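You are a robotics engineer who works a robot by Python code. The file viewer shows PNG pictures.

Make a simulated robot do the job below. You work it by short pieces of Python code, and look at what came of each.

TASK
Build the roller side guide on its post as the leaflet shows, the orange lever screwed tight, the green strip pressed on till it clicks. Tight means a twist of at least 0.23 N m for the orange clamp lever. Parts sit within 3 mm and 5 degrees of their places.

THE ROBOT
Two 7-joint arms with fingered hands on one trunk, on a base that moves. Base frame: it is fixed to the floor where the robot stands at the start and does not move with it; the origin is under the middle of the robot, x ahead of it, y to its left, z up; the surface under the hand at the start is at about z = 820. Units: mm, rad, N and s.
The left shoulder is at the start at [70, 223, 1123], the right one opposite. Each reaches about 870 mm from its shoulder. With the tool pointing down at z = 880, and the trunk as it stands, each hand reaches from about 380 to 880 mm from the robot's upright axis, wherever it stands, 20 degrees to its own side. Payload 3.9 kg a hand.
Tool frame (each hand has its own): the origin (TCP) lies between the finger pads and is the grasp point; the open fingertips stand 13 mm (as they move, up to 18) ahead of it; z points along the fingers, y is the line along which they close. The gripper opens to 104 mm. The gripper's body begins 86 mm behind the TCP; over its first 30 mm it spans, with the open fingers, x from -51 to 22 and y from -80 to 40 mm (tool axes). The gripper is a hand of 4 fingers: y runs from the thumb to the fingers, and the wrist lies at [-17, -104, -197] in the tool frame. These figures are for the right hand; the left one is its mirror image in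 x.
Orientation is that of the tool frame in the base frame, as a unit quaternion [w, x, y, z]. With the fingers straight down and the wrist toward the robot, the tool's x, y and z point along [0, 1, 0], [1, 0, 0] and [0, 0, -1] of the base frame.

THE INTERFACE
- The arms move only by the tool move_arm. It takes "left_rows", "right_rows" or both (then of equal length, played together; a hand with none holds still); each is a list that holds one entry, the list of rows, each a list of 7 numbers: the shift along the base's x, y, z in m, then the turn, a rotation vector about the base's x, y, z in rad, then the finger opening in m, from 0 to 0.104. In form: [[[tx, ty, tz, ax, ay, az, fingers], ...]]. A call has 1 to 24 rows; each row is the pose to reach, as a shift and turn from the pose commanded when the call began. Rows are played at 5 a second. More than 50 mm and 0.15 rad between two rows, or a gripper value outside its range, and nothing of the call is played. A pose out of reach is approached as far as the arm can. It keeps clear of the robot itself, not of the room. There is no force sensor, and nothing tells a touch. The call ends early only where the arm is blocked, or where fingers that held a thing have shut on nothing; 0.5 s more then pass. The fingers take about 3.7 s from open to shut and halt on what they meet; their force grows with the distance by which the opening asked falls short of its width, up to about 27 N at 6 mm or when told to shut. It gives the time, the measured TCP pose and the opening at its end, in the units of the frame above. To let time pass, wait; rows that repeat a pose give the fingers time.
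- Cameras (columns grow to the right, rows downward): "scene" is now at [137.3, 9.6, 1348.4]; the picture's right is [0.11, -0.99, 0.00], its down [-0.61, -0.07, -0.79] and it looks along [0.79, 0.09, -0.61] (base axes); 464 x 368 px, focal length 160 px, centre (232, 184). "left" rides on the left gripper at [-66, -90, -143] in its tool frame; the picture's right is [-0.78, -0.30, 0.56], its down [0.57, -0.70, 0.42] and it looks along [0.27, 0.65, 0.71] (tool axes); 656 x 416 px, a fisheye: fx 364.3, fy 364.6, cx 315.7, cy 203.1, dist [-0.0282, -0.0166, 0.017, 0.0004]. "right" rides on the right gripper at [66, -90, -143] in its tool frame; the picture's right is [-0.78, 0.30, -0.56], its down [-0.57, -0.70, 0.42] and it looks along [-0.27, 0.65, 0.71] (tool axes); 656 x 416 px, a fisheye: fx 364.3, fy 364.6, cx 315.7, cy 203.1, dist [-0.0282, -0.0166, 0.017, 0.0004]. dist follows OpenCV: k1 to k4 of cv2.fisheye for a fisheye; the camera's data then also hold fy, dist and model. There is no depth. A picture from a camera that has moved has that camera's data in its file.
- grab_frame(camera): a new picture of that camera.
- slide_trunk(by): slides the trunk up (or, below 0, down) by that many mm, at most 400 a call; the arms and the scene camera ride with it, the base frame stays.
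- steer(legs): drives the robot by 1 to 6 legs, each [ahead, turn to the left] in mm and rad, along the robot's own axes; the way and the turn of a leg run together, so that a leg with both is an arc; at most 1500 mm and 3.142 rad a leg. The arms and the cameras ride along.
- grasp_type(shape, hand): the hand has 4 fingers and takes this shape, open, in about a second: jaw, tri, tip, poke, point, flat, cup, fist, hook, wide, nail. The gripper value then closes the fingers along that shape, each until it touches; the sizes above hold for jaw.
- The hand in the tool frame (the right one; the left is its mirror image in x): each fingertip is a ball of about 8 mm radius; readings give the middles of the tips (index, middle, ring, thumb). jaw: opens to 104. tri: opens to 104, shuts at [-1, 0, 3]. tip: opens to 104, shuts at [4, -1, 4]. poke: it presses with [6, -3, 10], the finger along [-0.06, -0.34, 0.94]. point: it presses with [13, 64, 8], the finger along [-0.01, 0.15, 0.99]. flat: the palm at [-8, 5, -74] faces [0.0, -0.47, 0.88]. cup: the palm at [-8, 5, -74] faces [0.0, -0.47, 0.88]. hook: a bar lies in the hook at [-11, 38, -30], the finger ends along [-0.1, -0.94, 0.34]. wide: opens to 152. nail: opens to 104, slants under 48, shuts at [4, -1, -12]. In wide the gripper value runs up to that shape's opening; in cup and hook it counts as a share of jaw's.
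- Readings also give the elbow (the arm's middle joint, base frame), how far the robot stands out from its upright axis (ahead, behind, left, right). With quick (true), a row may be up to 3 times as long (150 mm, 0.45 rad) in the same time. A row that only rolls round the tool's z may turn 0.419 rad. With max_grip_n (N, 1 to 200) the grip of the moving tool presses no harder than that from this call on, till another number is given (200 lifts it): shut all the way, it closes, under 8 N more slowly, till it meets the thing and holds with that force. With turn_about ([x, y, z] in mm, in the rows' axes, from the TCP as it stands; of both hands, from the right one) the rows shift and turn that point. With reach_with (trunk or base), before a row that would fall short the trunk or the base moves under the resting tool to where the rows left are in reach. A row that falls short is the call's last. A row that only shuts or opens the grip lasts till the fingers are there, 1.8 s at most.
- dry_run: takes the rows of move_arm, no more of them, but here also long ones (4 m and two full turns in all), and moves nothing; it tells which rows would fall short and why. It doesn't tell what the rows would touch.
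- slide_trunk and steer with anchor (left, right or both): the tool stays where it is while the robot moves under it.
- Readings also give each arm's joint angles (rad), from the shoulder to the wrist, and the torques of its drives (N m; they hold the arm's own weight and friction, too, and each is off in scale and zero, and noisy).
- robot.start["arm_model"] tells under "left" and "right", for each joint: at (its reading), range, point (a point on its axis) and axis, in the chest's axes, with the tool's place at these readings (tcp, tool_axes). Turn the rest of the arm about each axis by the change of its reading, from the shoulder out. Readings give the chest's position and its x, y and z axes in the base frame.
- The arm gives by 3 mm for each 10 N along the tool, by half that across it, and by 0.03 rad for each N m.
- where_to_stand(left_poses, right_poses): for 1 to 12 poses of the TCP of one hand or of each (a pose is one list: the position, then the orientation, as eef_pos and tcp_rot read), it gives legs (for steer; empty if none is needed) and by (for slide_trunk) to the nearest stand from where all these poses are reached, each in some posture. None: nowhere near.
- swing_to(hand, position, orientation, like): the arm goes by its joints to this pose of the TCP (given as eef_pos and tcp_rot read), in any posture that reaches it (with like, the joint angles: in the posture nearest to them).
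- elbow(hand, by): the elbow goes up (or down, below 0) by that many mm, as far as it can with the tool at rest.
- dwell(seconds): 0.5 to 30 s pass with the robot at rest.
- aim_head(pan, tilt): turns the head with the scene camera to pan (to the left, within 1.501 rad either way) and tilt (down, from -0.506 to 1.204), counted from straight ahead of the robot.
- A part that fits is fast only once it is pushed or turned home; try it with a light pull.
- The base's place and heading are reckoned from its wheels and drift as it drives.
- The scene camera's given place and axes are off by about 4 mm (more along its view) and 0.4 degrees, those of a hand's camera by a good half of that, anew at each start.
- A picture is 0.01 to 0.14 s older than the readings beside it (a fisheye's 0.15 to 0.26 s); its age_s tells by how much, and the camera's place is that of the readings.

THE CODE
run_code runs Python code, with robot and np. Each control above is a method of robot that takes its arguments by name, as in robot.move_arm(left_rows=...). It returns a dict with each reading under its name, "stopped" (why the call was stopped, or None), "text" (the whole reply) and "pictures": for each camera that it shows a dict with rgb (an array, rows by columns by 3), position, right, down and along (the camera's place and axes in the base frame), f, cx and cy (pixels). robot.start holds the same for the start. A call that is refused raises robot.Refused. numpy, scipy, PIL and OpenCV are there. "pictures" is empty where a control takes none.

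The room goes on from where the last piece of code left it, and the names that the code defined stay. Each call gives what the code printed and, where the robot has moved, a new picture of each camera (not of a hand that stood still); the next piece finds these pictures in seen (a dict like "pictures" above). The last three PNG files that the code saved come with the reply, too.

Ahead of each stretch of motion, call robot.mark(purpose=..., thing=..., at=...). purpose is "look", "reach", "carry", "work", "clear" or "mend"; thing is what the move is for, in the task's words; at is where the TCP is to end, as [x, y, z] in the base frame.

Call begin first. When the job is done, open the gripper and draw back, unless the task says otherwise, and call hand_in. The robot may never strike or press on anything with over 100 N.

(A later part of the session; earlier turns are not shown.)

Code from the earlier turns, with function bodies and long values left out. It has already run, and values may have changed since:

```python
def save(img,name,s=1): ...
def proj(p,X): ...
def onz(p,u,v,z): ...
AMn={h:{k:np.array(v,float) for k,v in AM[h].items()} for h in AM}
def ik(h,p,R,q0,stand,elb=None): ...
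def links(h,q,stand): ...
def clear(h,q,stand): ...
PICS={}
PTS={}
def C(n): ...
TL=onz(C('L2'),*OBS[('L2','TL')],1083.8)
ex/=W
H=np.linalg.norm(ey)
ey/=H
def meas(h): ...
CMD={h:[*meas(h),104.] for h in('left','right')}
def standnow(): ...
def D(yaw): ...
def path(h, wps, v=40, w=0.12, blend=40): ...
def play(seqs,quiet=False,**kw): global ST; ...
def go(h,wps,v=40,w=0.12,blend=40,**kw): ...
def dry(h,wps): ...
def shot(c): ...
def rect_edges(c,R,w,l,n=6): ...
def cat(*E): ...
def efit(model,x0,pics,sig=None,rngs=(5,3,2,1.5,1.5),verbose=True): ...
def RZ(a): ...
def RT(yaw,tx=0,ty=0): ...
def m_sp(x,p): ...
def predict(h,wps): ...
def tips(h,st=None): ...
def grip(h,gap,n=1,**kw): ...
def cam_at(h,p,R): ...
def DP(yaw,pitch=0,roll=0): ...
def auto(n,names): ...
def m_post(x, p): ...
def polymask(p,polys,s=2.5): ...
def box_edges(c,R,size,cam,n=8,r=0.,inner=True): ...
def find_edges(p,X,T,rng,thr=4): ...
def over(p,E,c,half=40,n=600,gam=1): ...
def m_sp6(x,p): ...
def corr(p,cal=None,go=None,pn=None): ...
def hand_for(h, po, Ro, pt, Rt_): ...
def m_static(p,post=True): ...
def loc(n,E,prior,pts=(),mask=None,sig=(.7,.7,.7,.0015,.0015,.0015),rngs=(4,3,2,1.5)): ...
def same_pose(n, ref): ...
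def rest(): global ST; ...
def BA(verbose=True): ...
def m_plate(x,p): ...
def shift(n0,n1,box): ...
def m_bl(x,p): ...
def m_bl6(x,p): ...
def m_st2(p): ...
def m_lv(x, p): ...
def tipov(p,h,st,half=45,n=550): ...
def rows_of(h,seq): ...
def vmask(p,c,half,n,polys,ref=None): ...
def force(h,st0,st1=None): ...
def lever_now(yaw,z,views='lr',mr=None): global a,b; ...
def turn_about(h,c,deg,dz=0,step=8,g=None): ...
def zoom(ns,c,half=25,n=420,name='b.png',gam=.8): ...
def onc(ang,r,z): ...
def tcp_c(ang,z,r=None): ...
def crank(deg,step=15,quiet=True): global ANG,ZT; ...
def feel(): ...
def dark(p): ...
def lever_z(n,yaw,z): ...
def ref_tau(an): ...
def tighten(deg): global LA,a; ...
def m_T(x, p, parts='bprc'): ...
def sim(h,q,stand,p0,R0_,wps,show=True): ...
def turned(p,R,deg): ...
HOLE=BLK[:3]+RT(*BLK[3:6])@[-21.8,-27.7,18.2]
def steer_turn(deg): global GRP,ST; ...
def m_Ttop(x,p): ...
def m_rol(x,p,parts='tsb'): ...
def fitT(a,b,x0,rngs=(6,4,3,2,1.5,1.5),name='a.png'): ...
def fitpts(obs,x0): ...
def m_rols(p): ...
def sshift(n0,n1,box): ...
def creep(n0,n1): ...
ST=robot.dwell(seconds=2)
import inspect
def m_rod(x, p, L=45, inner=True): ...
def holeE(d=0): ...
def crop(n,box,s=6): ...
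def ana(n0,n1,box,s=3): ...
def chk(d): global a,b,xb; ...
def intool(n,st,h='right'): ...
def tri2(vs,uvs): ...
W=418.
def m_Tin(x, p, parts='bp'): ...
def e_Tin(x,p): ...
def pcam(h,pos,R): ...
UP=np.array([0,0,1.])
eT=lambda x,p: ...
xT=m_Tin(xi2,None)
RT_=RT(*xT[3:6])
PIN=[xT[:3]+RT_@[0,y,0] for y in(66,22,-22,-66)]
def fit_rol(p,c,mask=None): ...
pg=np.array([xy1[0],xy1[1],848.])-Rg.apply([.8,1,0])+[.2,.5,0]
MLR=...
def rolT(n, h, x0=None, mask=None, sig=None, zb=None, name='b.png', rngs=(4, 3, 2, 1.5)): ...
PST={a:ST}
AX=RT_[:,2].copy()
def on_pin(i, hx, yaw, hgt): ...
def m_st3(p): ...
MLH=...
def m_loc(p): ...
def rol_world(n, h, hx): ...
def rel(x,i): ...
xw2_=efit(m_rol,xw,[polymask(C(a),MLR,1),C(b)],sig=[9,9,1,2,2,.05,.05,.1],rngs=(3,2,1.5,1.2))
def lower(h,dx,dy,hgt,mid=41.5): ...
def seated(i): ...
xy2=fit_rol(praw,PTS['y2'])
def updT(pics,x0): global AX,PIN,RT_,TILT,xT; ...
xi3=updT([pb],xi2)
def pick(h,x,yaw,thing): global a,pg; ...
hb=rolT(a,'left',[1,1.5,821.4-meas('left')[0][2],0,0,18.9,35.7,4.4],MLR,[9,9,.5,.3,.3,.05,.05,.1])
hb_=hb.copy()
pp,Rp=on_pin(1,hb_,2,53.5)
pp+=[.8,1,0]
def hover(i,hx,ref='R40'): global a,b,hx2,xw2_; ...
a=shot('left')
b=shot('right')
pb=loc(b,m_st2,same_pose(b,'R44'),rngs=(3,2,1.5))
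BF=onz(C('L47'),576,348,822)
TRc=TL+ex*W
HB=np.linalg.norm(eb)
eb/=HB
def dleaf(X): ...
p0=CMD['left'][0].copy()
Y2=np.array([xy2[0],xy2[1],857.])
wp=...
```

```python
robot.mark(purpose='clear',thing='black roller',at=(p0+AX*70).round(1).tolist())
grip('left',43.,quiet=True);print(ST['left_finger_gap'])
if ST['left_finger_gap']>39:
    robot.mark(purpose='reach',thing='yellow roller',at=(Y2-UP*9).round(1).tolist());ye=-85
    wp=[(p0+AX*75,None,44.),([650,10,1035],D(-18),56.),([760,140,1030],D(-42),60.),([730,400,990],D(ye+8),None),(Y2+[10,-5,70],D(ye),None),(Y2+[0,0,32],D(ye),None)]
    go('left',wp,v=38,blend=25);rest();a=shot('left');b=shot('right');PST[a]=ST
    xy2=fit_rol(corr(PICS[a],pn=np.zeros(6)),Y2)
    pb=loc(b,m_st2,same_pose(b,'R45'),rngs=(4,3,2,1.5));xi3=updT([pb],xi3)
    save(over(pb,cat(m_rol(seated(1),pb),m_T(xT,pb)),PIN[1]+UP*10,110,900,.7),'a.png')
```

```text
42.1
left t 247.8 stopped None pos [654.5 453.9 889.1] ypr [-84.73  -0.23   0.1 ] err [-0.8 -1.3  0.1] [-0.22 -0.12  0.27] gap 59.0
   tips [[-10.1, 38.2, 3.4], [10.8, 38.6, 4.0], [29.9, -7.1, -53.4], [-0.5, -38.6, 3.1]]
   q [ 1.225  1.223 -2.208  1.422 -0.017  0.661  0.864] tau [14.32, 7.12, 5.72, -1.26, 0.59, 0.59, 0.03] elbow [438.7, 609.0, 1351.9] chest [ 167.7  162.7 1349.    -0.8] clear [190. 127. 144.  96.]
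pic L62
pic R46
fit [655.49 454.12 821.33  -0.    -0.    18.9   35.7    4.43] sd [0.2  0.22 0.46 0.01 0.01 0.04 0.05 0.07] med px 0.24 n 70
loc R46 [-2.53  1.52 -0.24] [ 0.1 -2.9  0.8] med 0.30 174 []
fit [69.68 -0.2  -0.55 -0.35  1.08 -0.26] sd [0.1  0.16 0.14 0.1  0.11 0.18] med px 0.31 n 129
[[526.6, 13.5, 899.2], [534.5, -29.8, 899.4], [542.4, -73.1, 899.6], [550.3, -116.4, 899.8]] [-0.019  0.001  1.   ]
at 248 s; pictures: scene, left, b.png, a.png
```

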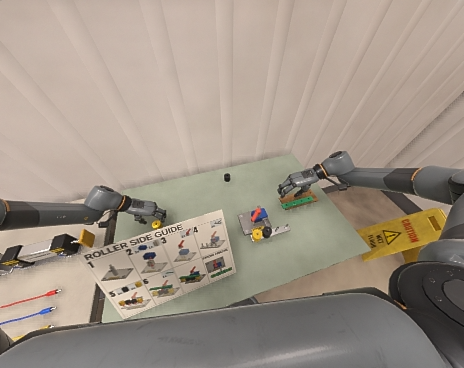

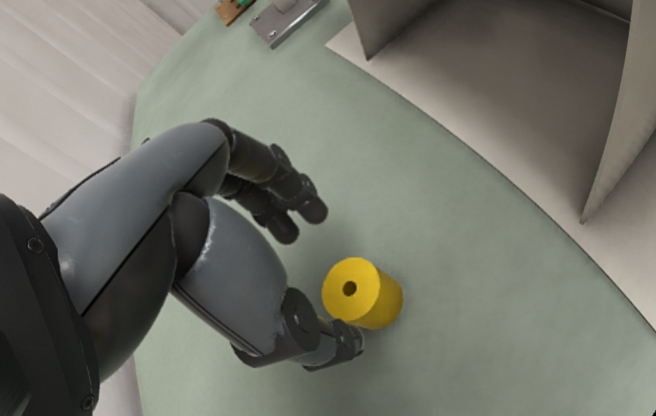

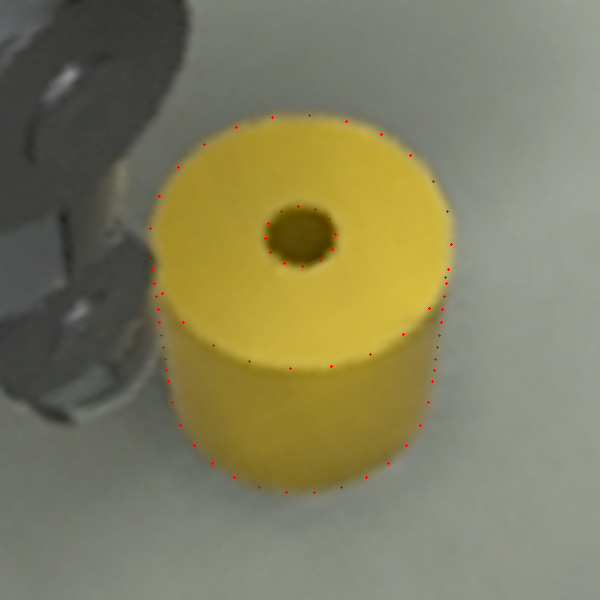

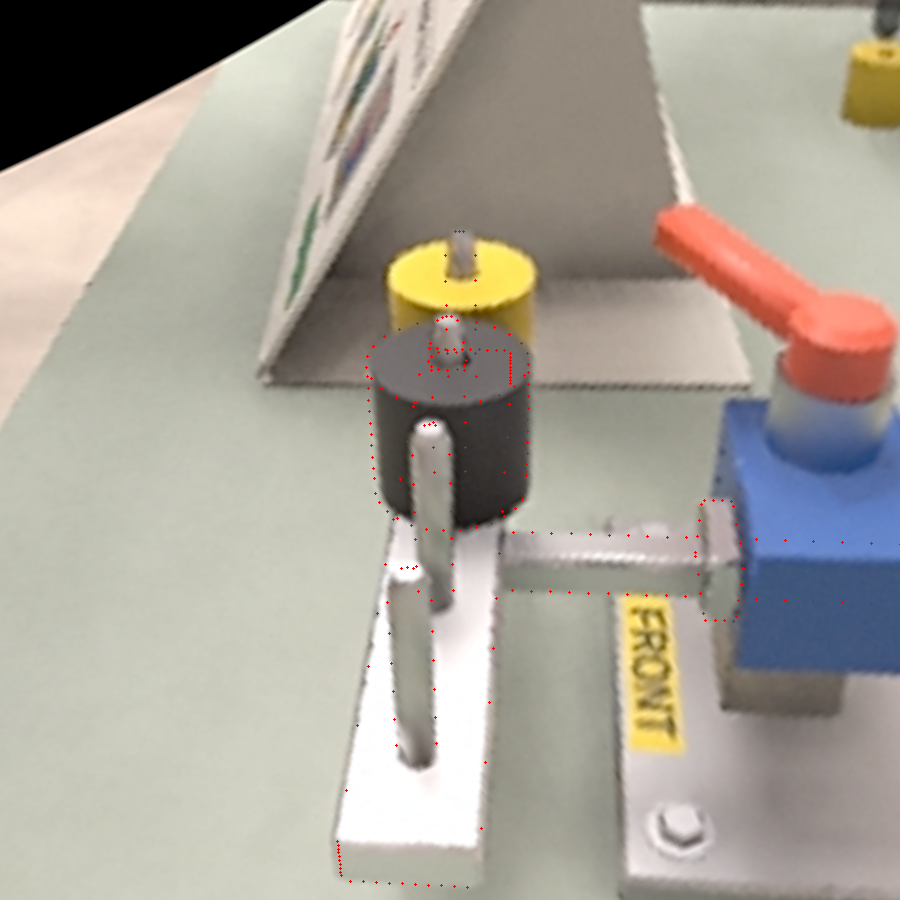

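```python
a=pick('left',xy2,-85,'yellow roller')
hb=rolT(a,'left',[1,1.5,821.4-meas('left')[0][2],0,0,18.9,35.7,4.4],MLR,[9,9,.5,.3,.3,.05,.05,.1])
hb_=hb.copy();hb_[:2]=[.6,2.4];hb_[3:5]=[0,.4]
pp,Rp=on_pin(3,hb_,-15,53.5);pp+=[1,1.5,0]
wp=[(pg+UP*45,None,None),([725,405,990],D(-77),None),([760,140,1030],D(-42),None),([630,25,1035],D(-20),None),([545,-45,1018],Rp,None),(pp+[-2,10,28],Rp,None),(pp,Rp,None)]
predict('left',wp+[(pp-UP*53,None,None)]);dry('left',wp+[(pp-UP*53,None,None)])
```

```text
left t 251.2 stopped None pos [653.  455.2 847.7] ypr [-84.73  -0.23   0.1 ] err [-0.9  0.2 -0.3] [-0.22 -0.12  0.27] gap 31.0
   tips [[-8.7, 22.5, 3.9], [11.4, 21.9, 3.1], [30.5, -7.2, -59.6], [-0.6, -23.8, 1.5]]
   q [ 1.112  1.136 -2.161  1.312  0.037  0.658  0.794] tau [14.82, 7.39, 5.4, -1.58, 0.47, 0.7, 0.1] elbow [446.1, 599.0, 1314.7] chest [ 167.6  162.7 1349.    -0.8] clear [157. 110. 137.  88.]
pic L63
fit [  1.03   3.53 -25.93   0.14   0.35  18.91  35.71   4.43] sd [0.28 0.16 0.38 0.18 0.23 0.05 0.05 0.06] med px 0.13 n 42
pred left min clear [173. 116. 114.  93.] end [226. 193. 208. 311.] q [ 1.88 -0.33 -2.14  1.43  1.   -0.92  2.34] elbow [ 471.  177. 1367.] err 0.0
every row is in reach
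left fingertips at the last pose, as now bent (base frame): [[567.0, -132.0, 922.0], [572.0, -112.0, 923.0], [547.0, -86.0, 985.0], [525.0, -111.0, 923.0]]
at 251 s; pictures: scene, left, b.png
```

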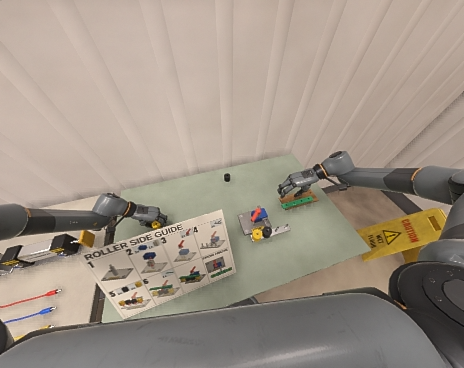

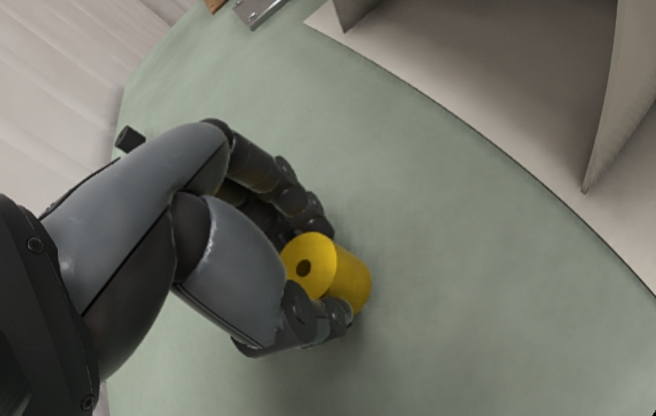

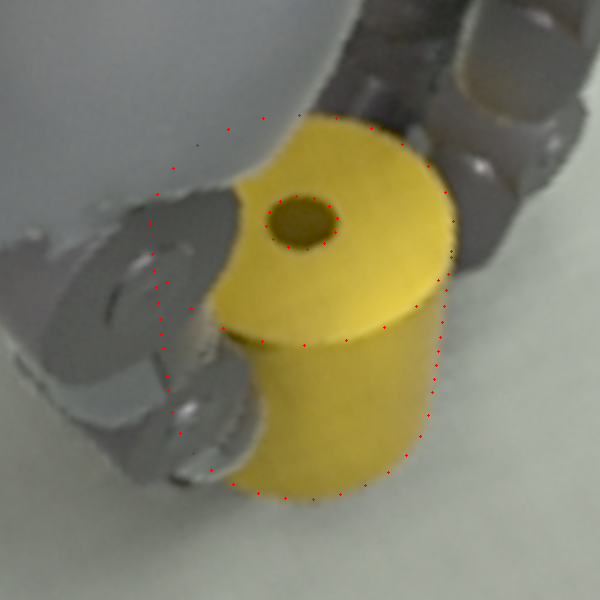

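```python
hb_[:2]=[.3,2.8]
pp,Rp=on_pin(3,hb_,-27,53.5);pp+=[1,1.5,0]
wp=[(pg+UP*45,None,None),([725,405,990],D(-77),None),([760,140,1030],D(-45),None),([630,25,1035],D(-29),None),([545,-45,1018],Rp,None),(pp+[-2,10,28],Rp,None),(pp,Rp,None)]
if predict('left',wp+[(pp-UP*53,None,None)])>75:
    robot.mark(purpose='carry',thing='yellow roller',at=on_pin(3,hb_,-27,0)[0].round(1).tolist())
    go('left',wp,v=34,w=.11,blend=22);rest();hover(3,hb_,'R46')
```

```text
pred left min clear [173. 116. 113.  93.] end [220. 171. 181. 292.] q [ 1.87 -0.27 -2.18  1.48  0.83 -0.8   2.28] elbow [ 483.  189. 1373.] err 0.0
left t 257.6 stopped None pos [ 548.6 -118.4  978.7] ypr [-27.08  -1.64   0.48] err [ 0.5 -1.3 -0.5] [-0.08 -0.21 -0.07] gap 30.5
   tips [[-8.7, 22.5, 3.9], [11.4, 21.9, 3.1], [30.0, -4.2, -63.9], [-0.6, -23.8, 1.5]]
   q [ 1.778 -0.099 -1.972  1.604  0.791 -0.993  2.079] tau [13.79, 6.74, 7.64, -2.27, -1.18, -0.2, 0.17] elbow [510.5, 226.9, 1371.7] chest [ 168.7  162.2 1350.8   -0.8] clear [225. 186. 211. 308.]
pic L64
pic R47
fit [ -0.83   2.25 -25.86   0.33   1.    18.91  35.72   4.45] sd [0.22 0.15 0.27 0.25 0.33 0.05 0.05 0.07] med px 0.19 n 43
loc R47 [-2.52  1.86 -0.35] [-0.9 -3.6  0.6] med 0.32 173 []
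loc L64 [-0.61 -0.45  0.07] [ 0.1 -0.5  1.4] med 0.30 69 [[-0.0, 0.1], [-0.0, 0.0], [-0.1, -0.1], [0.2, -0.2]]
bottom vs pin [-0.11 -0.19 53.3 ] tilt [ 0.05 -0.52]
fit [ 550.25 -116.46  952.24    0.22   -1.4    18.92   35.72    4.42] sd [0.15 0.12 0.08 0.21 0.26 0.04 0.05 0.06] med px 0.17 n 92
bottom vs pin [ 0.93 -0.31 52.45] tilt [-0.35 -0.22]
at 258 s; pictures: scene, left, b.png, a.png
```

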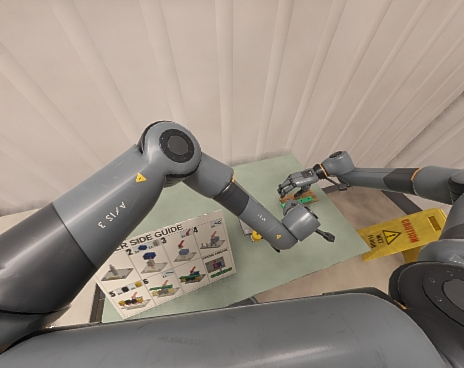

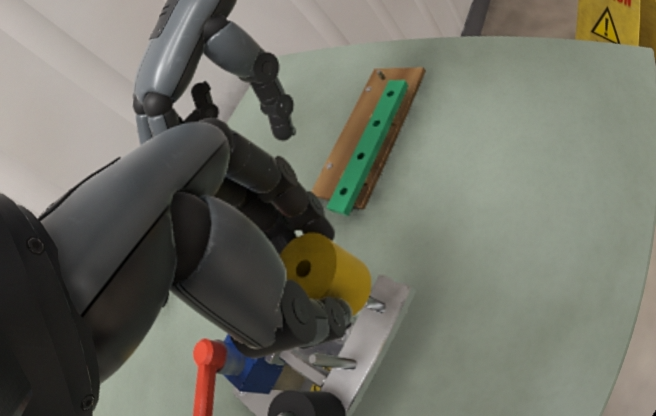

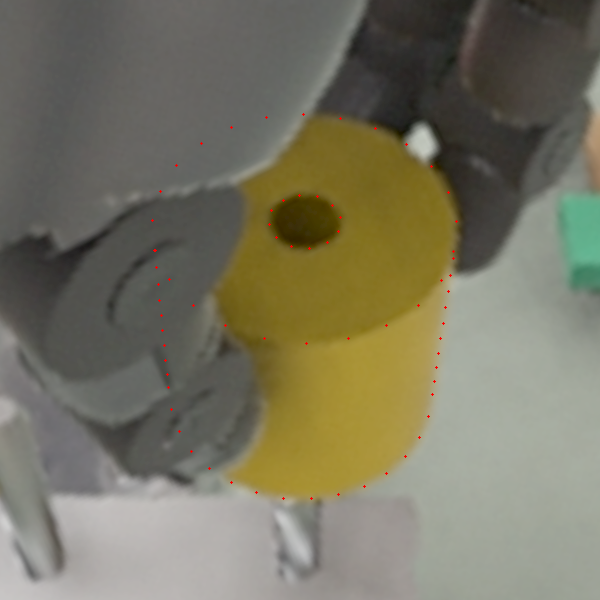

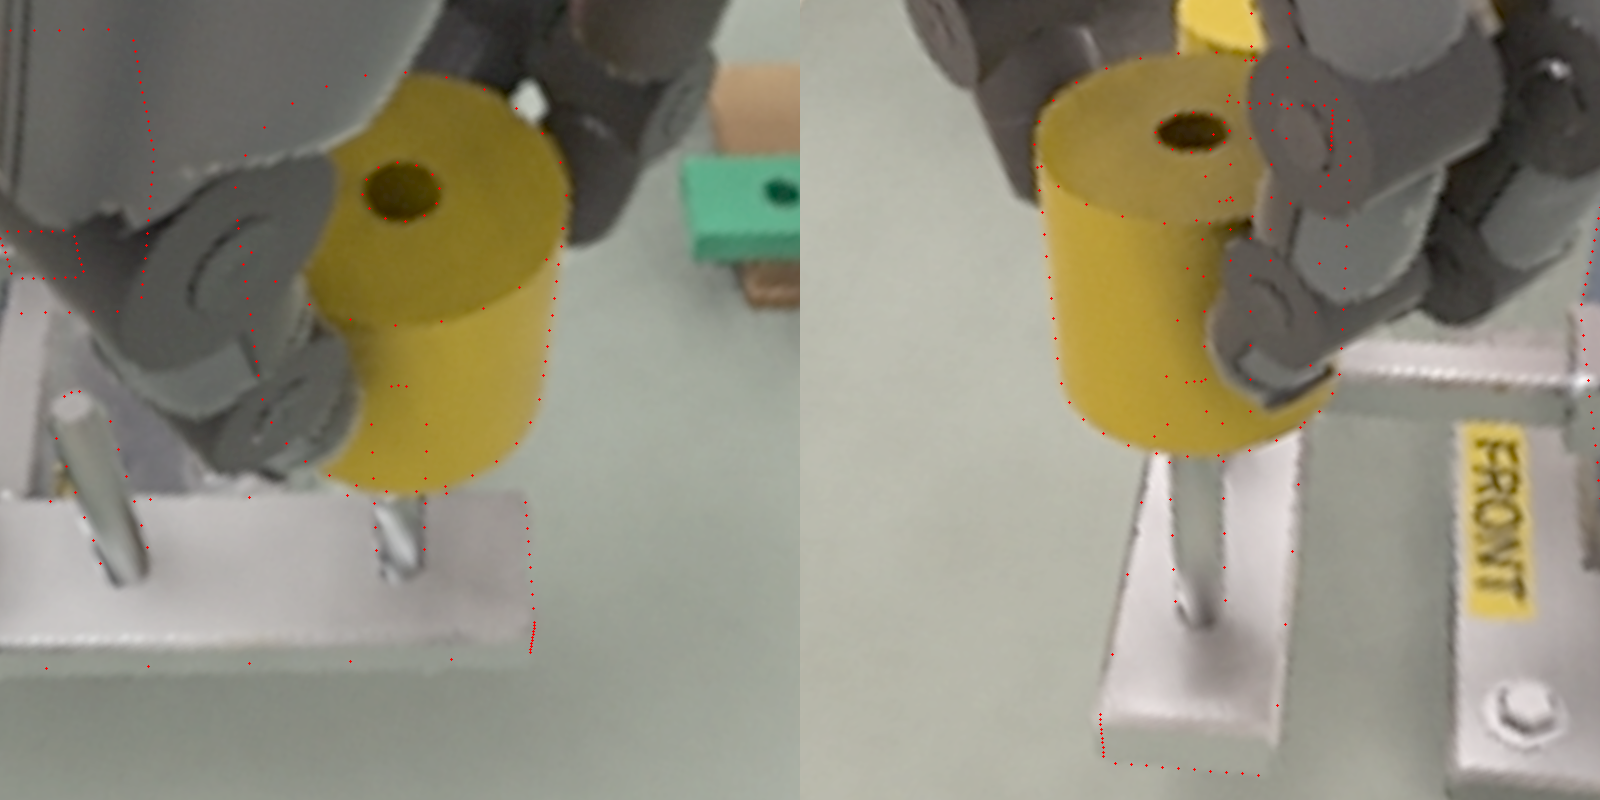

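```python
robot.mark(purpose='carry',thing='yellow roller',at=(CMD['left'][0]+RT_@[-.7,.2,-52.4]).round(1).tolist())
ok=lower('left',-.7,.2,52.5)
a=shot('left');b=shot('right');PST[a]=ST;pb=loc(b,m_st2,same_pose(b,'R47'),rngs=(3,2,1.5))
save(over(pb,cat(m_rol(seated(3),pb),m_T(xT,pb)),PIN[2]+UP*30,90,900,.7),'a.png')
```

```text
F [ 2.8 -1.8 -3.6] err [-0.4 -0.6  0.2]
left t 261.3 stopped None pos [ 548.7 -117.9  927. ] ypr [-27.08  -1.69   0.57] err [ 0.4 -0.8  0.1] [-0.02 -0.31 -0.07] gap 30.6
   tips [[-8.7, 22.5, 3.9], [11.4, 21.9, 3.1], [30.0, -4.2, -63.9], [-0.6, -23.8, 1.5]]
   q [ 1.325 -0.099 -1.869  1.44   0.503 -1.134  1.833] tau [12.56, -0.26, 8.59, 0.75, -1.48, 0.17, 0.11] elbow [505.6, 263.4, 1257.5] chest [ 168.4  161.6 1350.    -0.8] clear [129. 125. 203. 293.]
F [ 8.1 -3.4 -9. ]
pic L65
pic R48
loc R48 [-2.6   1.8  -0.19] [-0.6 -4.3  1.1] med 0.37 141 []
at 261 s; pictures: scene, left, a.png
```

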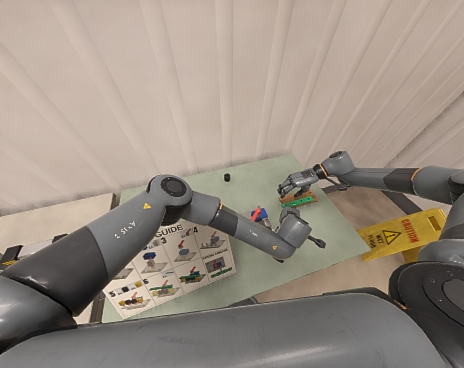

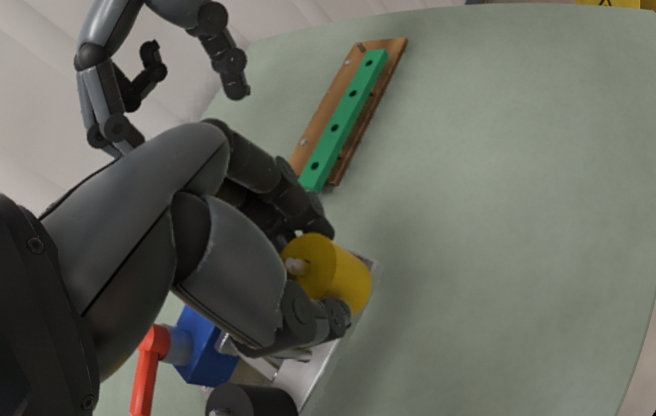

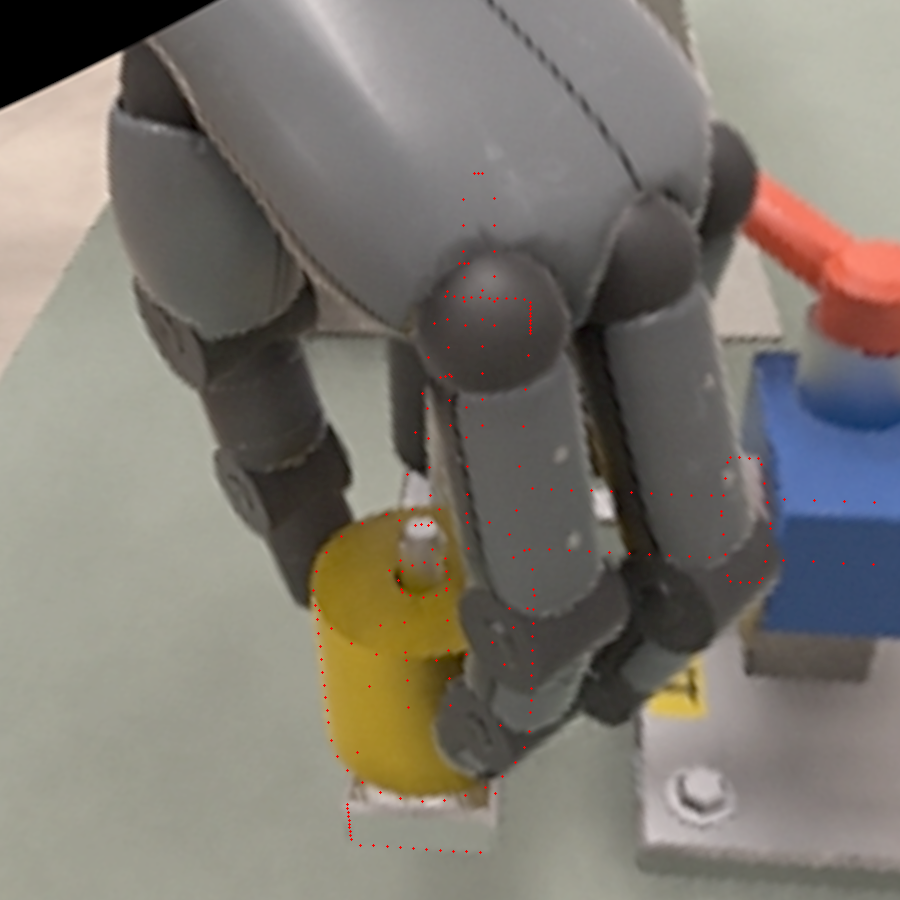

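```python
p0=CMD['left'][0].copy();s0=standnow();qR=np.array(ST['right_joint angles']);qL=np.array(ST['left_joint angles']);DZ=70;s1=s0-[0,0,DZ,0]
def handpts(h,p,R):
    s=1 if h=='right' else -1
    P_=[[x*s,y,z] for x in(-51,-13,25) for y in(-55,0,62) for z in(10,-40,-90)]+[[66*s,-90,-143],[-17*s,-104,-197],[-17*s,-70,-150]]
    return np.array(p)+R.apply(P_)
def armpts(h,q,st):
    l=links(h,q,st);s=np.linspace(0,1,8)[:,None];return np.vstack([l[a_]+(l[b_]-l[a_])*s for a_,b_ in(('el','f0'),('f0','f1'),('f1','wr'))])
from scipy.spatial.distance import cdist
B1=PTS['b1'].copy()
wr=[([790,-90,985],DP(55,5,0),60.),(B1+[0,0,32+DZ],D(15),None)]
q1=sim('right',qR,s0,CMD['right'][0],CMD['right'][1],wr)
q2=sim('right',q1,s1,B1+UP*32,D(15),[(B1-UP*9,None,None)])
wr2=[(B1+UP*40,None,None),([780,-30,1010],None,None),([650,-85,1025],None,None),(PIN[2]+UP*105,D(15),None),(PIN[2]+UP*27,None,None)]
q3=sim('right',q2,s1,B1-UP*9,D(15),wr2)
for pos,R_ in(([690,200,1000],DP(-105,15,0)),([680,190,1000],DP(-100,15,-8)),([690,200,980],DP(-95,18,-12))):
    p=pcam('left',pos,R_);print(pos,p['position'].round(),[proj(p,P+UP*z).round().tolist() for P in(PIN[0],PIN[3]) for z in(0,46,85)],proj(p,HOLE).round(),proj(p,[622,-8,832]).round())
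    wl=[(p0+AX*75,None,44.),([548,-40,1030],D(-35),None),([630,40,1065],D(-60),56.),(np.array(pos)+UP*DZ,R_,None)]
    q=sim('left',qL,s0,CMD['left'][0],CMD['left'][1],wl);print(' lowered',clear('left',q,s1))
    A=np.vstack([handpts('left',pos,R_),armpts('left',q,s1)])
    print(' to right arm',cdist(A,armpts('right',q2,s1)).min().round(),cdist(A,handpts('right',B1-UP*9,D(15))).min().round(),cdist(A,handpts('right',[800,0,1000],D(15))).min().round())
```

```text
sim right min [291. 276. 278. 218.] end [291. 276. 280. 246.] q [ 1.53  0.3  -2.52  0.64 -0.26  0.29  2.95] elbow [ 544.  -56. 1328.] err 2.5
sim right min [212. 213. 262. 231.] end [212. 213. 262. 231.] q [ 1.37  0.21 -2.52  0.4  -0.24  0.34  2.91] elbow [ 531.  -44. 1204.] err 0.6
sim right min [230. 228. 217. 193.] end [456. 338. 217. 201.] q [-0.96  2.52  0.05  2.33 -0.49 -0.53  2.58] elbow [ 376. -259. 1429.] err 44.8
[690, 200, 1000] [ 658.  337. 1115.] [[423.0, 117.0], [402.0, 86.0], [382.0, 58.0], [357.0, 109.0], [337.0, 85.0], [319.0, 64.0]] [354. 154.] [385. 206.]
sim left min [138. 133. 108. 119.] end [320. 224. 169. 166.] q [ 1.88  0.8  -2.52  1.6   0.5   0.88  0.79] elbow [ 519.  473. 1466.] err 0.0
 lowered [255. 193. 152. 135.]
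 to right arm 126.0 87.0 119.0
[680, 190, 1000] [ 657.  322. 1122.] [[427.0, 139.0], [412.0, 105.0], [396.0, 74.0], [360.0, 120.0], [344.0, 93.0], [330.0, 69.0]] [352. 166.] [375. 222.]
sim left min [138. 133. 109. 123.] end [239. 242. 165. 167.] q [ 1.17  0.96 -1.23  1.63  2.33 -1.02 -1.13] elbow [ 493.  550. 1326.] err 0.0
 lowered [172. 179. 148. 133.]
 to right arm 120.0 94.0 111.0
[690, 200, 980] [ 667.  336. 1098.] [[440.0, 133.0], [427.0, 96.0], [413.0, 63.0], [377.0, 113.0], [363.0, 84.0], [350.0, 59.0]] [364. 154.] [382. 213.]
sim left min [138. 133. 107. 115.] end [215. 219. 172. 163.] q [ 1.09  0.92 -1.18  1.53  2.36 -1.05 -1.15] elbow [ 489.  548. 1302.] err 0.0
 lowered [148. 159. 161. 140.]
 to right arm 119.0 79.0 122.0
at 261 s; pictures: none, as the robot has not moved
```

```python
def dryl(h,wps):
    s=[(np.array(p,float),R_,50.) for p,R_ in wps];print(robot.dry_run(**{h+'_rows':rows_of(h,s)})['text'][:700]);print('--')
Z=UP*DZ;SC=np.mean([PTS[k] for k in('s1','s2','s3','s4')],0);TC=np.mean(PIN,0)
for yb,yp in((15,15),(20,35)):
    dryl('right',[([790,-90,985],DP(55,5,0)),(B1+UP*32+Z,D(yb)),(B1-UP*9+Z,D(yb)),(B1+UP*40+Z,D(yb)),([780,-30,1010]+Z,D(yp)),([650,-85,1025]+Z,D(yp)),(PIN[2]+UP*105+Z,D(yp)),(PIN[2]+UP*27+Z,D(yp)),(PIN[2]+UP*100+Z,D(yp)),(SC+UP*80+Z,D(10.6)),(SC-UP*3+Z,D(10.6)),(SC+UP*100+Z,D(10.6)),(TC+UP*90+Z,D(10.6)),(TC+UP*45+Z,D(10.6))])
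for yb,yp in((20,25),(20,35),(25,35)):
  for dz in(70,100):
    s1=s0-[0,0,dz,0];print(yb,yp,dz)
    q1=sim('right',qR,s0,CMD['right'][0],CMD['right'][1],[([790,-90,985],DP(55,5,0),60.),(B1+[0,0,32+dz],D(yb),None)],show=False)
    q2=sim('right',q1,s1,B1+UP*32,D(yb),[(B1-UP*9,None,None)])
    q3=sim('right',q2,s1,B1-UP*9,D(yb),[(B1+UP*40,None,None),([780,-30,1010],D(yp),None),([650,-85,1025],None,None),(PIN[2]+UP*105,D(yp),None),(PIN[2]+UP*27,None,None)])
rng_=np.random.default_rng(0);m=AMn['right']['range']
for dz in(0,70):
    S=[]
    for k in range(25):
        q=rng_.uniform(m[:,0],m[:,1])
        for it in range(3): q,e,pts=ik('right',TC+UP*45,D(10.6),q,s0-[0,0,dz,0])
        if e<.5:S.append([*q.round(2),*pts[3].round()])
    print(dz);print(np.array(sorted(S,key=lambda r:r[-1])))
```

```text
right hand would fall short: row 7, 8, 9, 10, 13, 14 (row 7: joint 3, 4 at its end (1 is at the shoulder); short by 74.0 mm and 0.0 rad; the last pose is in reach with the trunk moved by -150.0 mm; with reach_with the robot looks for a place from which the rows are in reach)
right fingertips at the last pose, as now bent (base frame): [[572.0, -35.0, 1011.0], [576.0, -56.0, 1011.0], [537.0, -83.0, 1069.0], [503.0, -58.0, 1012.0]]
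--
right hand would fall short: row 7, 8, 9, 10, 11, 12, 13, 14 (row 7: joint 3, 7 at its end (1 is at the shoulder); short by 24.0 mm and 0.0 rad; the last pose is in reach with the trunk moved by -150.0 mm; with reach_with the robot looks for a place from which the rows are in reach)
right fingertips at the last pose, as now bent (base frame): [[572.0, -35.0, 1011.0], [576.0, -56.0, 1011.0], [537.0, -83.0, 1069.0], [503.0, -58.0, 1012.0]]
--
20 25 70
sim right min [213. 214. 269. 229.] end [213. 214. 269. 229.] q [ 1.35  0.21 -2.52  0.39 -0.06  0.35  2.67] elbow [ 529.  -47. 1199.] err 0.0
sim right min [232. 230. 221. 187.] end [455. 350. 221. 219.] q [-0.93  2.52  0.05  2.25 -0.8  -0.39  2.74] elbow [ 374. -258. 1433.] err 22.1
20 25 100
sim right min [226. 226. 269. 229.] end [226. 226. 269. 229.] q [ 1.48  0.29 -2.51  0.6  -0.11  0.3   2.72] elbow [ 541.  -57. 1213.] err 0.0
sim right min [239. 236. 221. 187.] end [438. 350. 221. 219.] q [-0.71  2.52 -0.08  2.31 -0.84 -0.32  2.81] elbow [ 354. -252. 1429.] err 23.0
20 35 70
sim right min [213. 214. 269. 229.] end [213. 214. 269. 229.] q [ 1.35  0.21 -2.52  0.39 -0.06  0.35  2.67] elbow [ 529.  -47. 1199.] err 0.0
sim right min [232. 230. 234. 193.] end [433. 368. 234. 249.] q [ 1.73  1.72 -2.52  2.17 -1.52  0.05  2.95] elbow [ 314. -332. 1373.] err 12.8
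20 35 100
sim right min [226. 226. 269. 229.] end [226. 226. 269. 229.] q [ 1.48  0.29 -2.51  0.6  -0.11  0.3   2.72] elbow [ 541.  -57. 1213.] err 0.0
sim right min [239. 236. 225. 193.] end [438. 356. 225. 237.] q [-0.75  2.32  0.05  2.22 -1.22 -0.08  2.95] elbow [ 326. -290. 1401.] err 0.1
25 35 70
sim right min [209. 211. 277. 227.] end [209. 211. 277. 227.] q [ 1.31  0.2  -2.52  0.33  0.07  0.4   2.46] elbow [ 525.  -46. 1187.] err 0.0
sim right min [231. 230. 234. 195.] end [433. 368. 234. 249.] q [ 1.73  1.72 -2.52  2.17 -1.52  0.05  2.95] elbow [ 314. -332. 1373.] err 12.8
25 35 100
sim right min [226. 226. 277. 227.] end [226. 226. 277. 227.] q [ 1.46  0.29 -2.51  0.6   0.08  0.31  2.47] elbow [ 540.  -59. 1209.] err 0.0
sim right min [239. 237. 225. 195.] end [438. 356. 225. 237.] q [-0.75  2.32  0.05  2.22 -1.22 -0.08  2.95] elbow [ 326. -290. 1401.] err 0.1
0
[[  -0.59   -0.27    0.18    2.3    -2.81    1.21    2.42  113.     20.   1097.  ]
 [  -0.59   -0.28   -0.23    2.35   -0.07   -1.22   -0.41  116.     34.   1101.  ]
 [  -0.55    0.32   -0.35    2.38    0.03   -1.12    0.15   96.   -133.   1102.  ]
 [  -0.54    0.31    0.05    2.28   -2.69    1.11    2.95  100.   -143.   1103.  ]
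 [  -0.54    0.31    0.05    2.28   -2.69    1.11    2.95  100.   -143.   1103.  ]
 [  -0.59   -0.35   -0.21    2.35   -0.08   -1.23   -0.48  123.     52.   1105.  ]
 [  -0.45    0.81   -0.49    2.39    0.05   -1.      0.64  135.   -255.   1155.  ]
 [  -0.4     0.91   -0.15    2.28   -2.62    0.96   -2.76  158.   -284.   1177.  ]
 [   2.91    2.52    2.32    2.28   -0.13   -0.78    1.2   212.   -315.   1271.  ]
 [   2.91    2.51    2.32    2.28   -0.13   -0.78    1.2   212.   -315.   1271.  ]
 [   2.92    2.51    2.31    2.28   -0.13   -0.78    1.21  213.   -316.   1273.  ]
 [   0.21    1.48   -1.23    2.39   -0.13   -0.82    1.51  274.   -347.   1301.  ]
 [   0.28    1.49   -0.89    2.33   -2.7     0.81   -2.    291.   -346.   1314.  ]
 [   0.37    1.51   -0.98    2.34   -2.72    0.8    -1.95  300.   -346.   1323.  ]
 [   1.02    1.52   -2.09    2.37   -0.29   -0.79    1.91  345.   -335.   1363.  ]
 [   0.91    1.53   -1.55    2.36   -2.81    0.79   -1.7   345.   -336.   1363.  ]
 [   1.42    1.41   -2.52    2.34   -0.37   -0.79    2.17  390.   -313.   1398.  ]]
70
[[  -0.5    -0.04    0.18    2.46   -2.77    1.42    2.7   121.    -48.   1011.  ]
 [  -0.48    0.26    0.14    2.45   -2.66    1.35    2.95  118.   -132.   1021.  ]
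 [   0.39    1.68   -0.81    2.46   -2.47    0.82   -2.01  287.   -349.   1305.  ]
 [   0.39    1.68   -0.81    2.46   -2.47    0.82   -2.01  287.   -349.   1305.  ]
 [  -1.      2.4     0.16    2.46   -0.18   -0.64    2.26  356.   -281.   1416.  ]
 [  -1.      2.4     0.16    2.46   -0.18   -0.64    2.26  356.   -281.   1416.  ]
 [  -0.91    2.52    0.08    2.45   -0.26   -0.63    2.45  373.   -257.   1436.  ]
 [  -0.92    2.52    0.52    2.41   -2.67    0.62   -1.19  380.   -247.   1441.  ]]
at 261 s; pictures: scene
```

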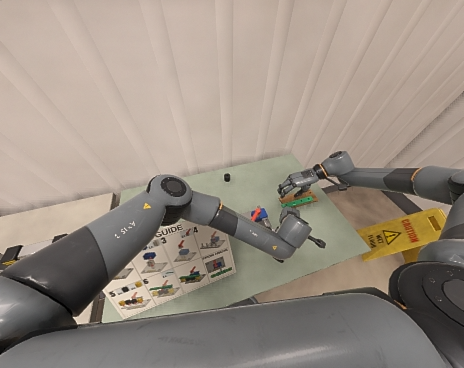

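```python
for dn,up_ in((100,60),(100,90),(90,120)):
  Z=UP*dn;Y=-UP*up_
  for yb,yp in((20,15),(25,25)):
    print(dn,up_,yb,yp)
    dryl('right',[([790,-90,985],DP(55,5,0)),(B1+UP*32+Z,D(yb)),(B1-UP*9+Z,D(yb)),([780,-30,1025]+Y,D(yp)),([650,-85,1025]+Y,D(yp)),(PIN[2]+UP*105+Y,D(yp)),(PIN[2]+UP*27+Y,D(yp)),(PIN[2]+UP*100+Y,D(yp)),(SC+UP*80+Y,D(10.6)),(SC-UP*3+Y,D(10.6)),(SC+UP*100+Y,D(10.6)),(TC+UP*80+Y,D(10.6)),(TC+UP*45+Y,D(10.6))])
    s1=s0-[0,0,dn,0];s2=s0+[0,0,up_,0]
    q1=sim('right',qR,s0,CMD['right'][0],CMD['right'][1],[([790,-90,985],DP(55,5,0),60.),(B1+[0,0,32+dn],D(yb),None)],show=False)
    q2=sim('right',q1,s1,B1+UP*32,D(yb),[(B1-UP*9,None,None)])
    q3=sim('right',q2,s2,B1+UP*(dn+up_-9),D(yb),[([780,-30,1025],D(yp),None),([650,-85,1025],None,None),(PIN[2]+UP*105,D(yp),None),(PIN[2]+UP*27,None,None)])
    q4=sim('right',q3,s2,PIN[2]+UP*27,D(yp),[(PIN[2]+UP*100,None,None),(SC+UP*80,D(10.6),None),(SC-UP*3,None,None)])
    q5=sim('right',q4,s2,SC-UP*3,D(10.6),[(SC+UP*100,None,None),(TC+UP*80,None,None),(TC+UP*45,None,None)])
```

```text
100 60 20 15
right hand would fall short: row 6, 7, 8, 9, 10, 11, 12, 13 (row 6: the arm would meet the other arm; short by 89.0 mm and 0.0 rad; the last pose is in reach with the trunk moved by 100.0 mm; with reach_with the robot looks for a place from which the rows are in reach)
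right fingertips at the last pose, as now bent (base frame): [[572.0, -35.0, 881.0], [576.0, -56.0, 881.0], [537.0, -83.0, 939.0], [503.0, -58.0, 882.0]]
--
sim right min [226. 226. 269. 229.] end [226. 226. 269. 229.] q [ 1.48  0.29 -2.51  0.6  -0.11  0.3   2.72] elbow [ 541.  -57. 1213.] err 0.0
sim right min [346. 305. 217. 188.] end [497. 334. 217. 201.] q [ 1.21  1.27 -2.42  2.04 -0.59 -0.69  2.35] elbow [ 410. -304. 1410.] err 3.8
sim right min [495. 338. 220. 208.] end [495. 459. 417. 348.] q [ 0.42  1.04 -1.2   1.02 -0.71  0.14  2.05] elbow [ 344. -292. 1265.] err 0.0
sim right min [494. 310. 197. 184.] end [494. 310. 197. 184.] q [ 1.09  1.32 -2.26  2.16 -0.42 -0.8   2.17] elbow [ 393. -314. 1398.] err 0.0
100 60 25 25
right hand would fall short: row 6, 7, 8, 9, 12, 13 (row 6: the arm would meet the other arm; short by 103.0 mm and 0.0 rad; the last pose is in reach with the trunk moved by 100.0 mm; with reach_with the robot looks for a place from which the rows are in reach)
right fingertips at the last pose, as now bent (base frame): [[572.0, -35.0, 881.0], [576.0, -56.0, 881.0], [537.0, -83.0, 939.0], [503.0, -58.0, 882.0]]
--
sim right min [226. 226. 277. 227.] end [226. 226. 277. 227.] q [ 1.46  0.29 -2.51  0.6   0.08  0.31  2.47] elbow [ 540.  -59. 1209.] err 0.0
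sim right min [344. 305. 221. 200.] end [506. 347. 221. 219.] q [ 1.21  1.31 -2.39  1.98 -0.76 -0.53  2.35] elbow [ 403. -309. 1414.] err 0.0
sim right min [495. 351. 224. 226.] end [495. 461. 417. 348.] q [ 0.41  1.04 -1.18  1.01 -0.75  0.15  2.07] elbow [ 344. -291. 1264.] err 0.0
sim right min [492. 311. 197. 184.] end [492. 311. 197. 184.] q [ 1.13  1.3  -2.3   2.16 -0.43 -0.8   2.2 ] elbow [ 399. -310. 1401.] err 0.0
100 90 20 15
right hand would fall short: row 6, 7, 8, 9, 12, 13 (row 6: the arm would meet the other arm; short by 97.0 mm and 0.0 rad; the last pose is in reach with the trunk moved by 50.0 mm; with reach_with the robot looks for a place from which the rows are in reach)
right fingertips at the last pose, as now bent (base frame): [[572.0, -35.0, 851.0], [576.0, -56.0, 851.0], [537.0, -83.0, 909.0], [503.0, -58.0, 852.0]]
--
sim right min [226. 226. 269. 229.] end [226. 226. 269. 229.] q [ 1.48  0.29 -2.51  0.6  -0.11  0.3   2.72] elbow [ 541.  -57. 1213.] err 0.0
sim right min [366. 313. 217. 189.] end [489. 336. 217. 201.] q [ 1.17  1.17 -2.43  1.94 -0.63 -0.71  2.45] elbow [ 427. -291. 1420.] err 0.0
sim right min [484. 341. 220. 208.] end [484. 453. 417. 348.] q [ 0.35  0.89 -1.02  0.85 -0.81  0.21  1.97] elbow [ 341. -266. 1259.] err 0.0
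sim right min [492. 311. 197. 184.] end [492. 311. 197. 184.] q [ 0.99  1.25 -2.2   2.06 -0.46 -0.79  2.19] elbow [ 396. -309. 1402.] err 0.0
100 90 25 25
right hand would fall short: row 6, 7, 8, 9, 12, 13 (row 6: the arm would meet the other arm; short by 108.0 mm and 0.0 rad; the last pose is in reach with the trunk moved by 50.0 mm; with reach_with the robot looks for a place from which the rows are in reach)
right fingertips at the last pose, as now bent (base frame): [[572.0, -35.0, 851.0], [576.0, -56.0, 851.0], [537.0, -83.0, 909.0], [503.0, -58.0, 852.0]]
--
sim right min [226. 226. 277. 227.] end [226. 226. 277. 227.] q [ 1.46  0.29 -2.51  0.6   0.08  0.31  2.47] elbow [ 540.  -59. 1209.] err 0.0
sim right min [364. 314. 221. 201.] end [502. 348. 221. 219.] q [ 1.14  1.22 -2.36  1.88 -0.8  -0.55  2.43] elbow [ 415. -299. 1421.] err 0.0
sim right min [484. 352. 224. 226.] end [484. 453. 417. 348.] q [ 0.34  0.89 -1.    0.84 -0.83  0.21  1.98] elbow [ 340. -266. 1258.] err 0.0
sim right min [491. 311. 197. 184.] end [491. 311. 197. 184.] q [ 1.01  1.25 -2.22  2.06 -0.46 -0.79  2.21] elbow [ 399. -307. 1404.] err 0.0
90 120 20 15
right hand would fall short: row 6, 7, 8, 9, 10, 11, 12, 13 (row 6: the arm would meet the other arm; short by 92.0 mm and 0.0 rad; another posture of the arm reaches the last pose; with reach_with the robot looks for a place from which the rows are in reach)
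right fingertips at the last pose, as now bent (base frame): [[572.0, -35.0, 821.0], [576.0, -56.0, 821.0], [537.0, -83.0, 879.0], [503.0, -58.0, 822.0]]
--
sim right min [223. 223. 269. 229.] end [223. 223. 269. 229.] q [ 1.44  0.27 -2.51  0.54 -0.09  0.3   2.7 ] elbow [ 539.  -54. 1211.] err 0.0
sim right min [379. 319. 217. 189.] end [482. 338. 217. 201.] q [ 1.13  1.08 -2.44  1.83 -0.65 -0.72  2.54] elbow [ 440. -276. 1428.] err 0.0
sim right min [458. 343. 220. 208.] end [458. 437. 417. 348.] q [ 0.32  0.72 -0.84  0.64 -0.85  0.28  1.8 ] elbow [ 345. -231. 1258.] err 0.0
sim right min [480. 311. 197. 184.] end [492. 311. 197. 184.] q [ 0.88  1.19 -2.11  1.96 -0.49 -0.77  2.2 ] elbow [ 392. -304. 1405.] err 0.0
90 120 25 25
right hand would fall short: row 6, 7, 8, 9, 10, 11, 12, 13 (row 6: the arm would meet the other arm; short by 91.0 mm and 0.0 rad; another posture of the arm reaches the last pose; with reach_with the robot looks for a place from which the rows are in reach)
right fingertips at the last pose, as now bent (base frame): [[572.0, -35.0, 821.0], [576.0, -56.0, 821.0], [537.0, -83.0, 879.0], [503.0, -58.0, 822.0]]
--
sim right min [223. 223. 277. 227.] end [223. 223. 277. 227.] q [ 1.42  0.27 -2.52  0.54  0.09  0.33  2.46] elbow [ 537.  -56. 1206.] err 0.0
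sim right min [376. 316. 221. 201.] end [503. 348. 221. 219.] q [ 1.    1.18 -2.25  1.78 -0.83 -0.53  2.43] elbow [ 409. -298. 1421.] err 0.0
sim right min [459. 352. 224. 226.] end [459. 437. 417. 348.] q [ 0.33  0.72 -0.87  0.65 -0.81  0.27  1.78] elbow [ 346. -232. 1259.] err 0.0
sim right min [481. 310. 197. 184.] end [494. 310. 197. 184.] q [ 0.84  1.2  -2.07  1.96 -0.48 -0.77  2.17] elbow [ 386. -307. 1402.] err 0.0
at 261 s; pictures: scene
```

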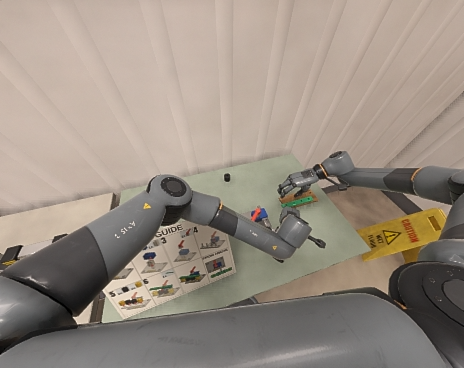

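```python
s1=s0-[0,0,100,0]
wr=[([790,-90,985],DP(58,5,0),60.),(B1+[0,0,132],D(25),None)]
q1=sim('right',qR,s0,CMD['right'][0],CMD['right'][1],wr);q2=sim('right',q1,s1,B1+UP*32,D(25),[(B1-UP*9,None,None)])
for pos,R_ in(([680,215,990],DP(-105,8,0)),([670,215,990],DP(-108,5,0))):
    p=pcam('left',np.array(pos)+UP*70,R_);print(pos,p['position'].round(),[proj(p,P+UP*z).round().tolist() for P in(PIN[0],PIN[3]) for z in(0,46,85)],proj(p,HOLE).round(),proj(p,[622,-8,832]).round())
    wl=[(p0+AX*75,None,44.),([548,-40,1022],D(-32),None),([650,25,1040],D(-55),None),([700,130,1035],D(-82),None),(np.array(pos),R_,None)]
    q=sim('left',qL,s0,CMD['left'][0],CMD['left'][1],wl);print(' lowered',clear('left',q,s1),min(dleaf(x) for x in handpts('left',np.array(pos)-UP*100,R_)))
    A=np.vstack([handpts('left',np.array(pos)-UP*100,R_),armpts('left',q,s1)])
    print(' to right arm',cdist(A,armpts('right',q2,s1)).min().round(),cdist(A,handpts('right',B1-UP*9,D(25))).min().round())
    dry('left',wl)
```

```text
sim right min [314. 293. 300. 227.] end [314. 293. 300. 246.] q [ 1.6   0.37 -2.52  0.76  0.04  0.3   2.52] elbow [ 546.  -67. 1354.] err 0.0
sim right min [226. 226. 277. 227.] end [226. 226. 277. 227.] q [ 1.46  0.29 -2.51  0.6   0.08  0.31  2.47] elbow [ 540.  -59. 1209.] err 0.0
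[680, 215, 990] [ 644.  337. 1189.] [[416.0, 132.0], [399.0, 107.0], [382.0, 83.0], [351.0, 116.0], [333.0, 95.0], [317.0, 76.0]] [352. 164.] [380. 208.]
sim left min [138. 118. 118.  99.] end [216. 205. 140. 124.] q [ 1.17  0.95 -1.41  1.65  2.21 -0.87 -1.28] elbow [ 492.  549. 1319.] err 0.0
 lowered [127. 130. 127. 109.] 45.0477493016551
 to right arm 171.0 98.0
every row is in reach
left fingertips at the last pose, as now bent (base frame): [[665.0, 195.0, 989.0], [685.0, 190.0, 990.0], [712.0, 219.0, 1052.0], [686.0, 237.0, 984.0]]
[670, 215, 990] [ 639.  333. 1195.] [[394.0, 132.0], [376.0, 108.0], [358.0, 85.0], [328.0, 117.0], [309.0, 97.0], [293.0, 79.0]] [331. 166.] [361. 209.]
sim left min [138. 118. 118.  98.] end [222. 202. 130. 119.] q [ 1.21  0.95 -1.45  1.69  2.17 -0.87 -1.25] elbow [ 496.  547. 1327.] err 0.0
 lowered [134. 133. 117. 103.] 32.70792680555125
 to right arm 178.0 110.0
every row is in reach
left fingertips at the last pose, as now bent (base frame): [[654.0, 196.0, 988.0], [673.0, 190.0, 989.0], [701.0, 215.0, 1053.0], [677.0, 237.0, 985.0]]
at 261 s; pictures: scene
```

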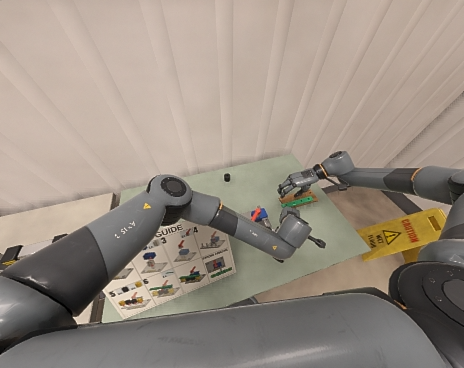

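```python
LP=([690,215,990],DP(-105,8,0))
robot.mark(purpose='clear',thing='yellow roller',at=LP[0])
grip('left',43.,quiet=True);print(ST['left_finger_gap'])
if ST['left_finger_gap']>39:
    sl_=path('left',[(p0+AX*75,None,44.),([548,-40,1022],D(-32),None),([650,25,1040],D(-55),None),([705,130,1035],D(-82),None),(*LP,None)],v=38,blend=22)
    sr=[tuple(CMD['right'])]*5+path('right',wr,v=38,w=.11,blend=40);print(len(sl_),len(sr))
    robot.mark(purpose='reach',thing='black roller',at=(B1-UP*9).round(1).tolist())
    play({'left':sl_,'right':sr})
    s0=standnow();print('lowered',clear('left',np.array(ST['left_joint angles']),s0-[0,0,100,0]))
```

```text
42.4
17 18
left t 267.1 stopped None pos [690.5 213.5 988.9] ypr [-104.99   -8.08    0.14] err [ 0.5 -1.5 -1.1] [-0.11 -0.11  0.03] gap 43.0
   tips [[-9.0, 28.7, 4.4], [11.2, 30.2, 3.7], [29.5, -6.9, -52.8], [0.2, -29.6, 3.4]]
   q [ 1.182  0.929 -1.408  1.597  2.234 -0.885 -1.3  ] tau [17.86, 5.97, 9.28, 0.66, 0.01, 0.35, 0.18] elbow [495.3, 542.2, 1319.6] chest [ 168.6  161.4 1349.    -0.8] clear [218. 211. 150. 133.]
right t 267.1 stopped None pos [918.1  99.1 988.9] ypr [25.    0.04 -0.16] err [ 0.3 -0.3  0.1] [-0.16 -0.04  0.  ] gap 58.8
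   tips [[10.0, 37.3, 3.8], [-10.6, 36.9, 3.5], [-29.7, -7.9, -53.5], [0.1, -38.3, 3.5]]
   q [ 1.606  0.368 -2.52   0.775  0.037  0.291  2.529] tau [21.12, 5.61, 2.54, -7.24, 0.76, -0.74, -0.13] elbow [545.3, -67.9, 1355.7] chest [ 168.6  161.4 1349.    -0.8] clear [315. 293. 300. 246.]
lowered [129. 134. 137. 118.]
at 267 s; pictures: scene, right, left
```

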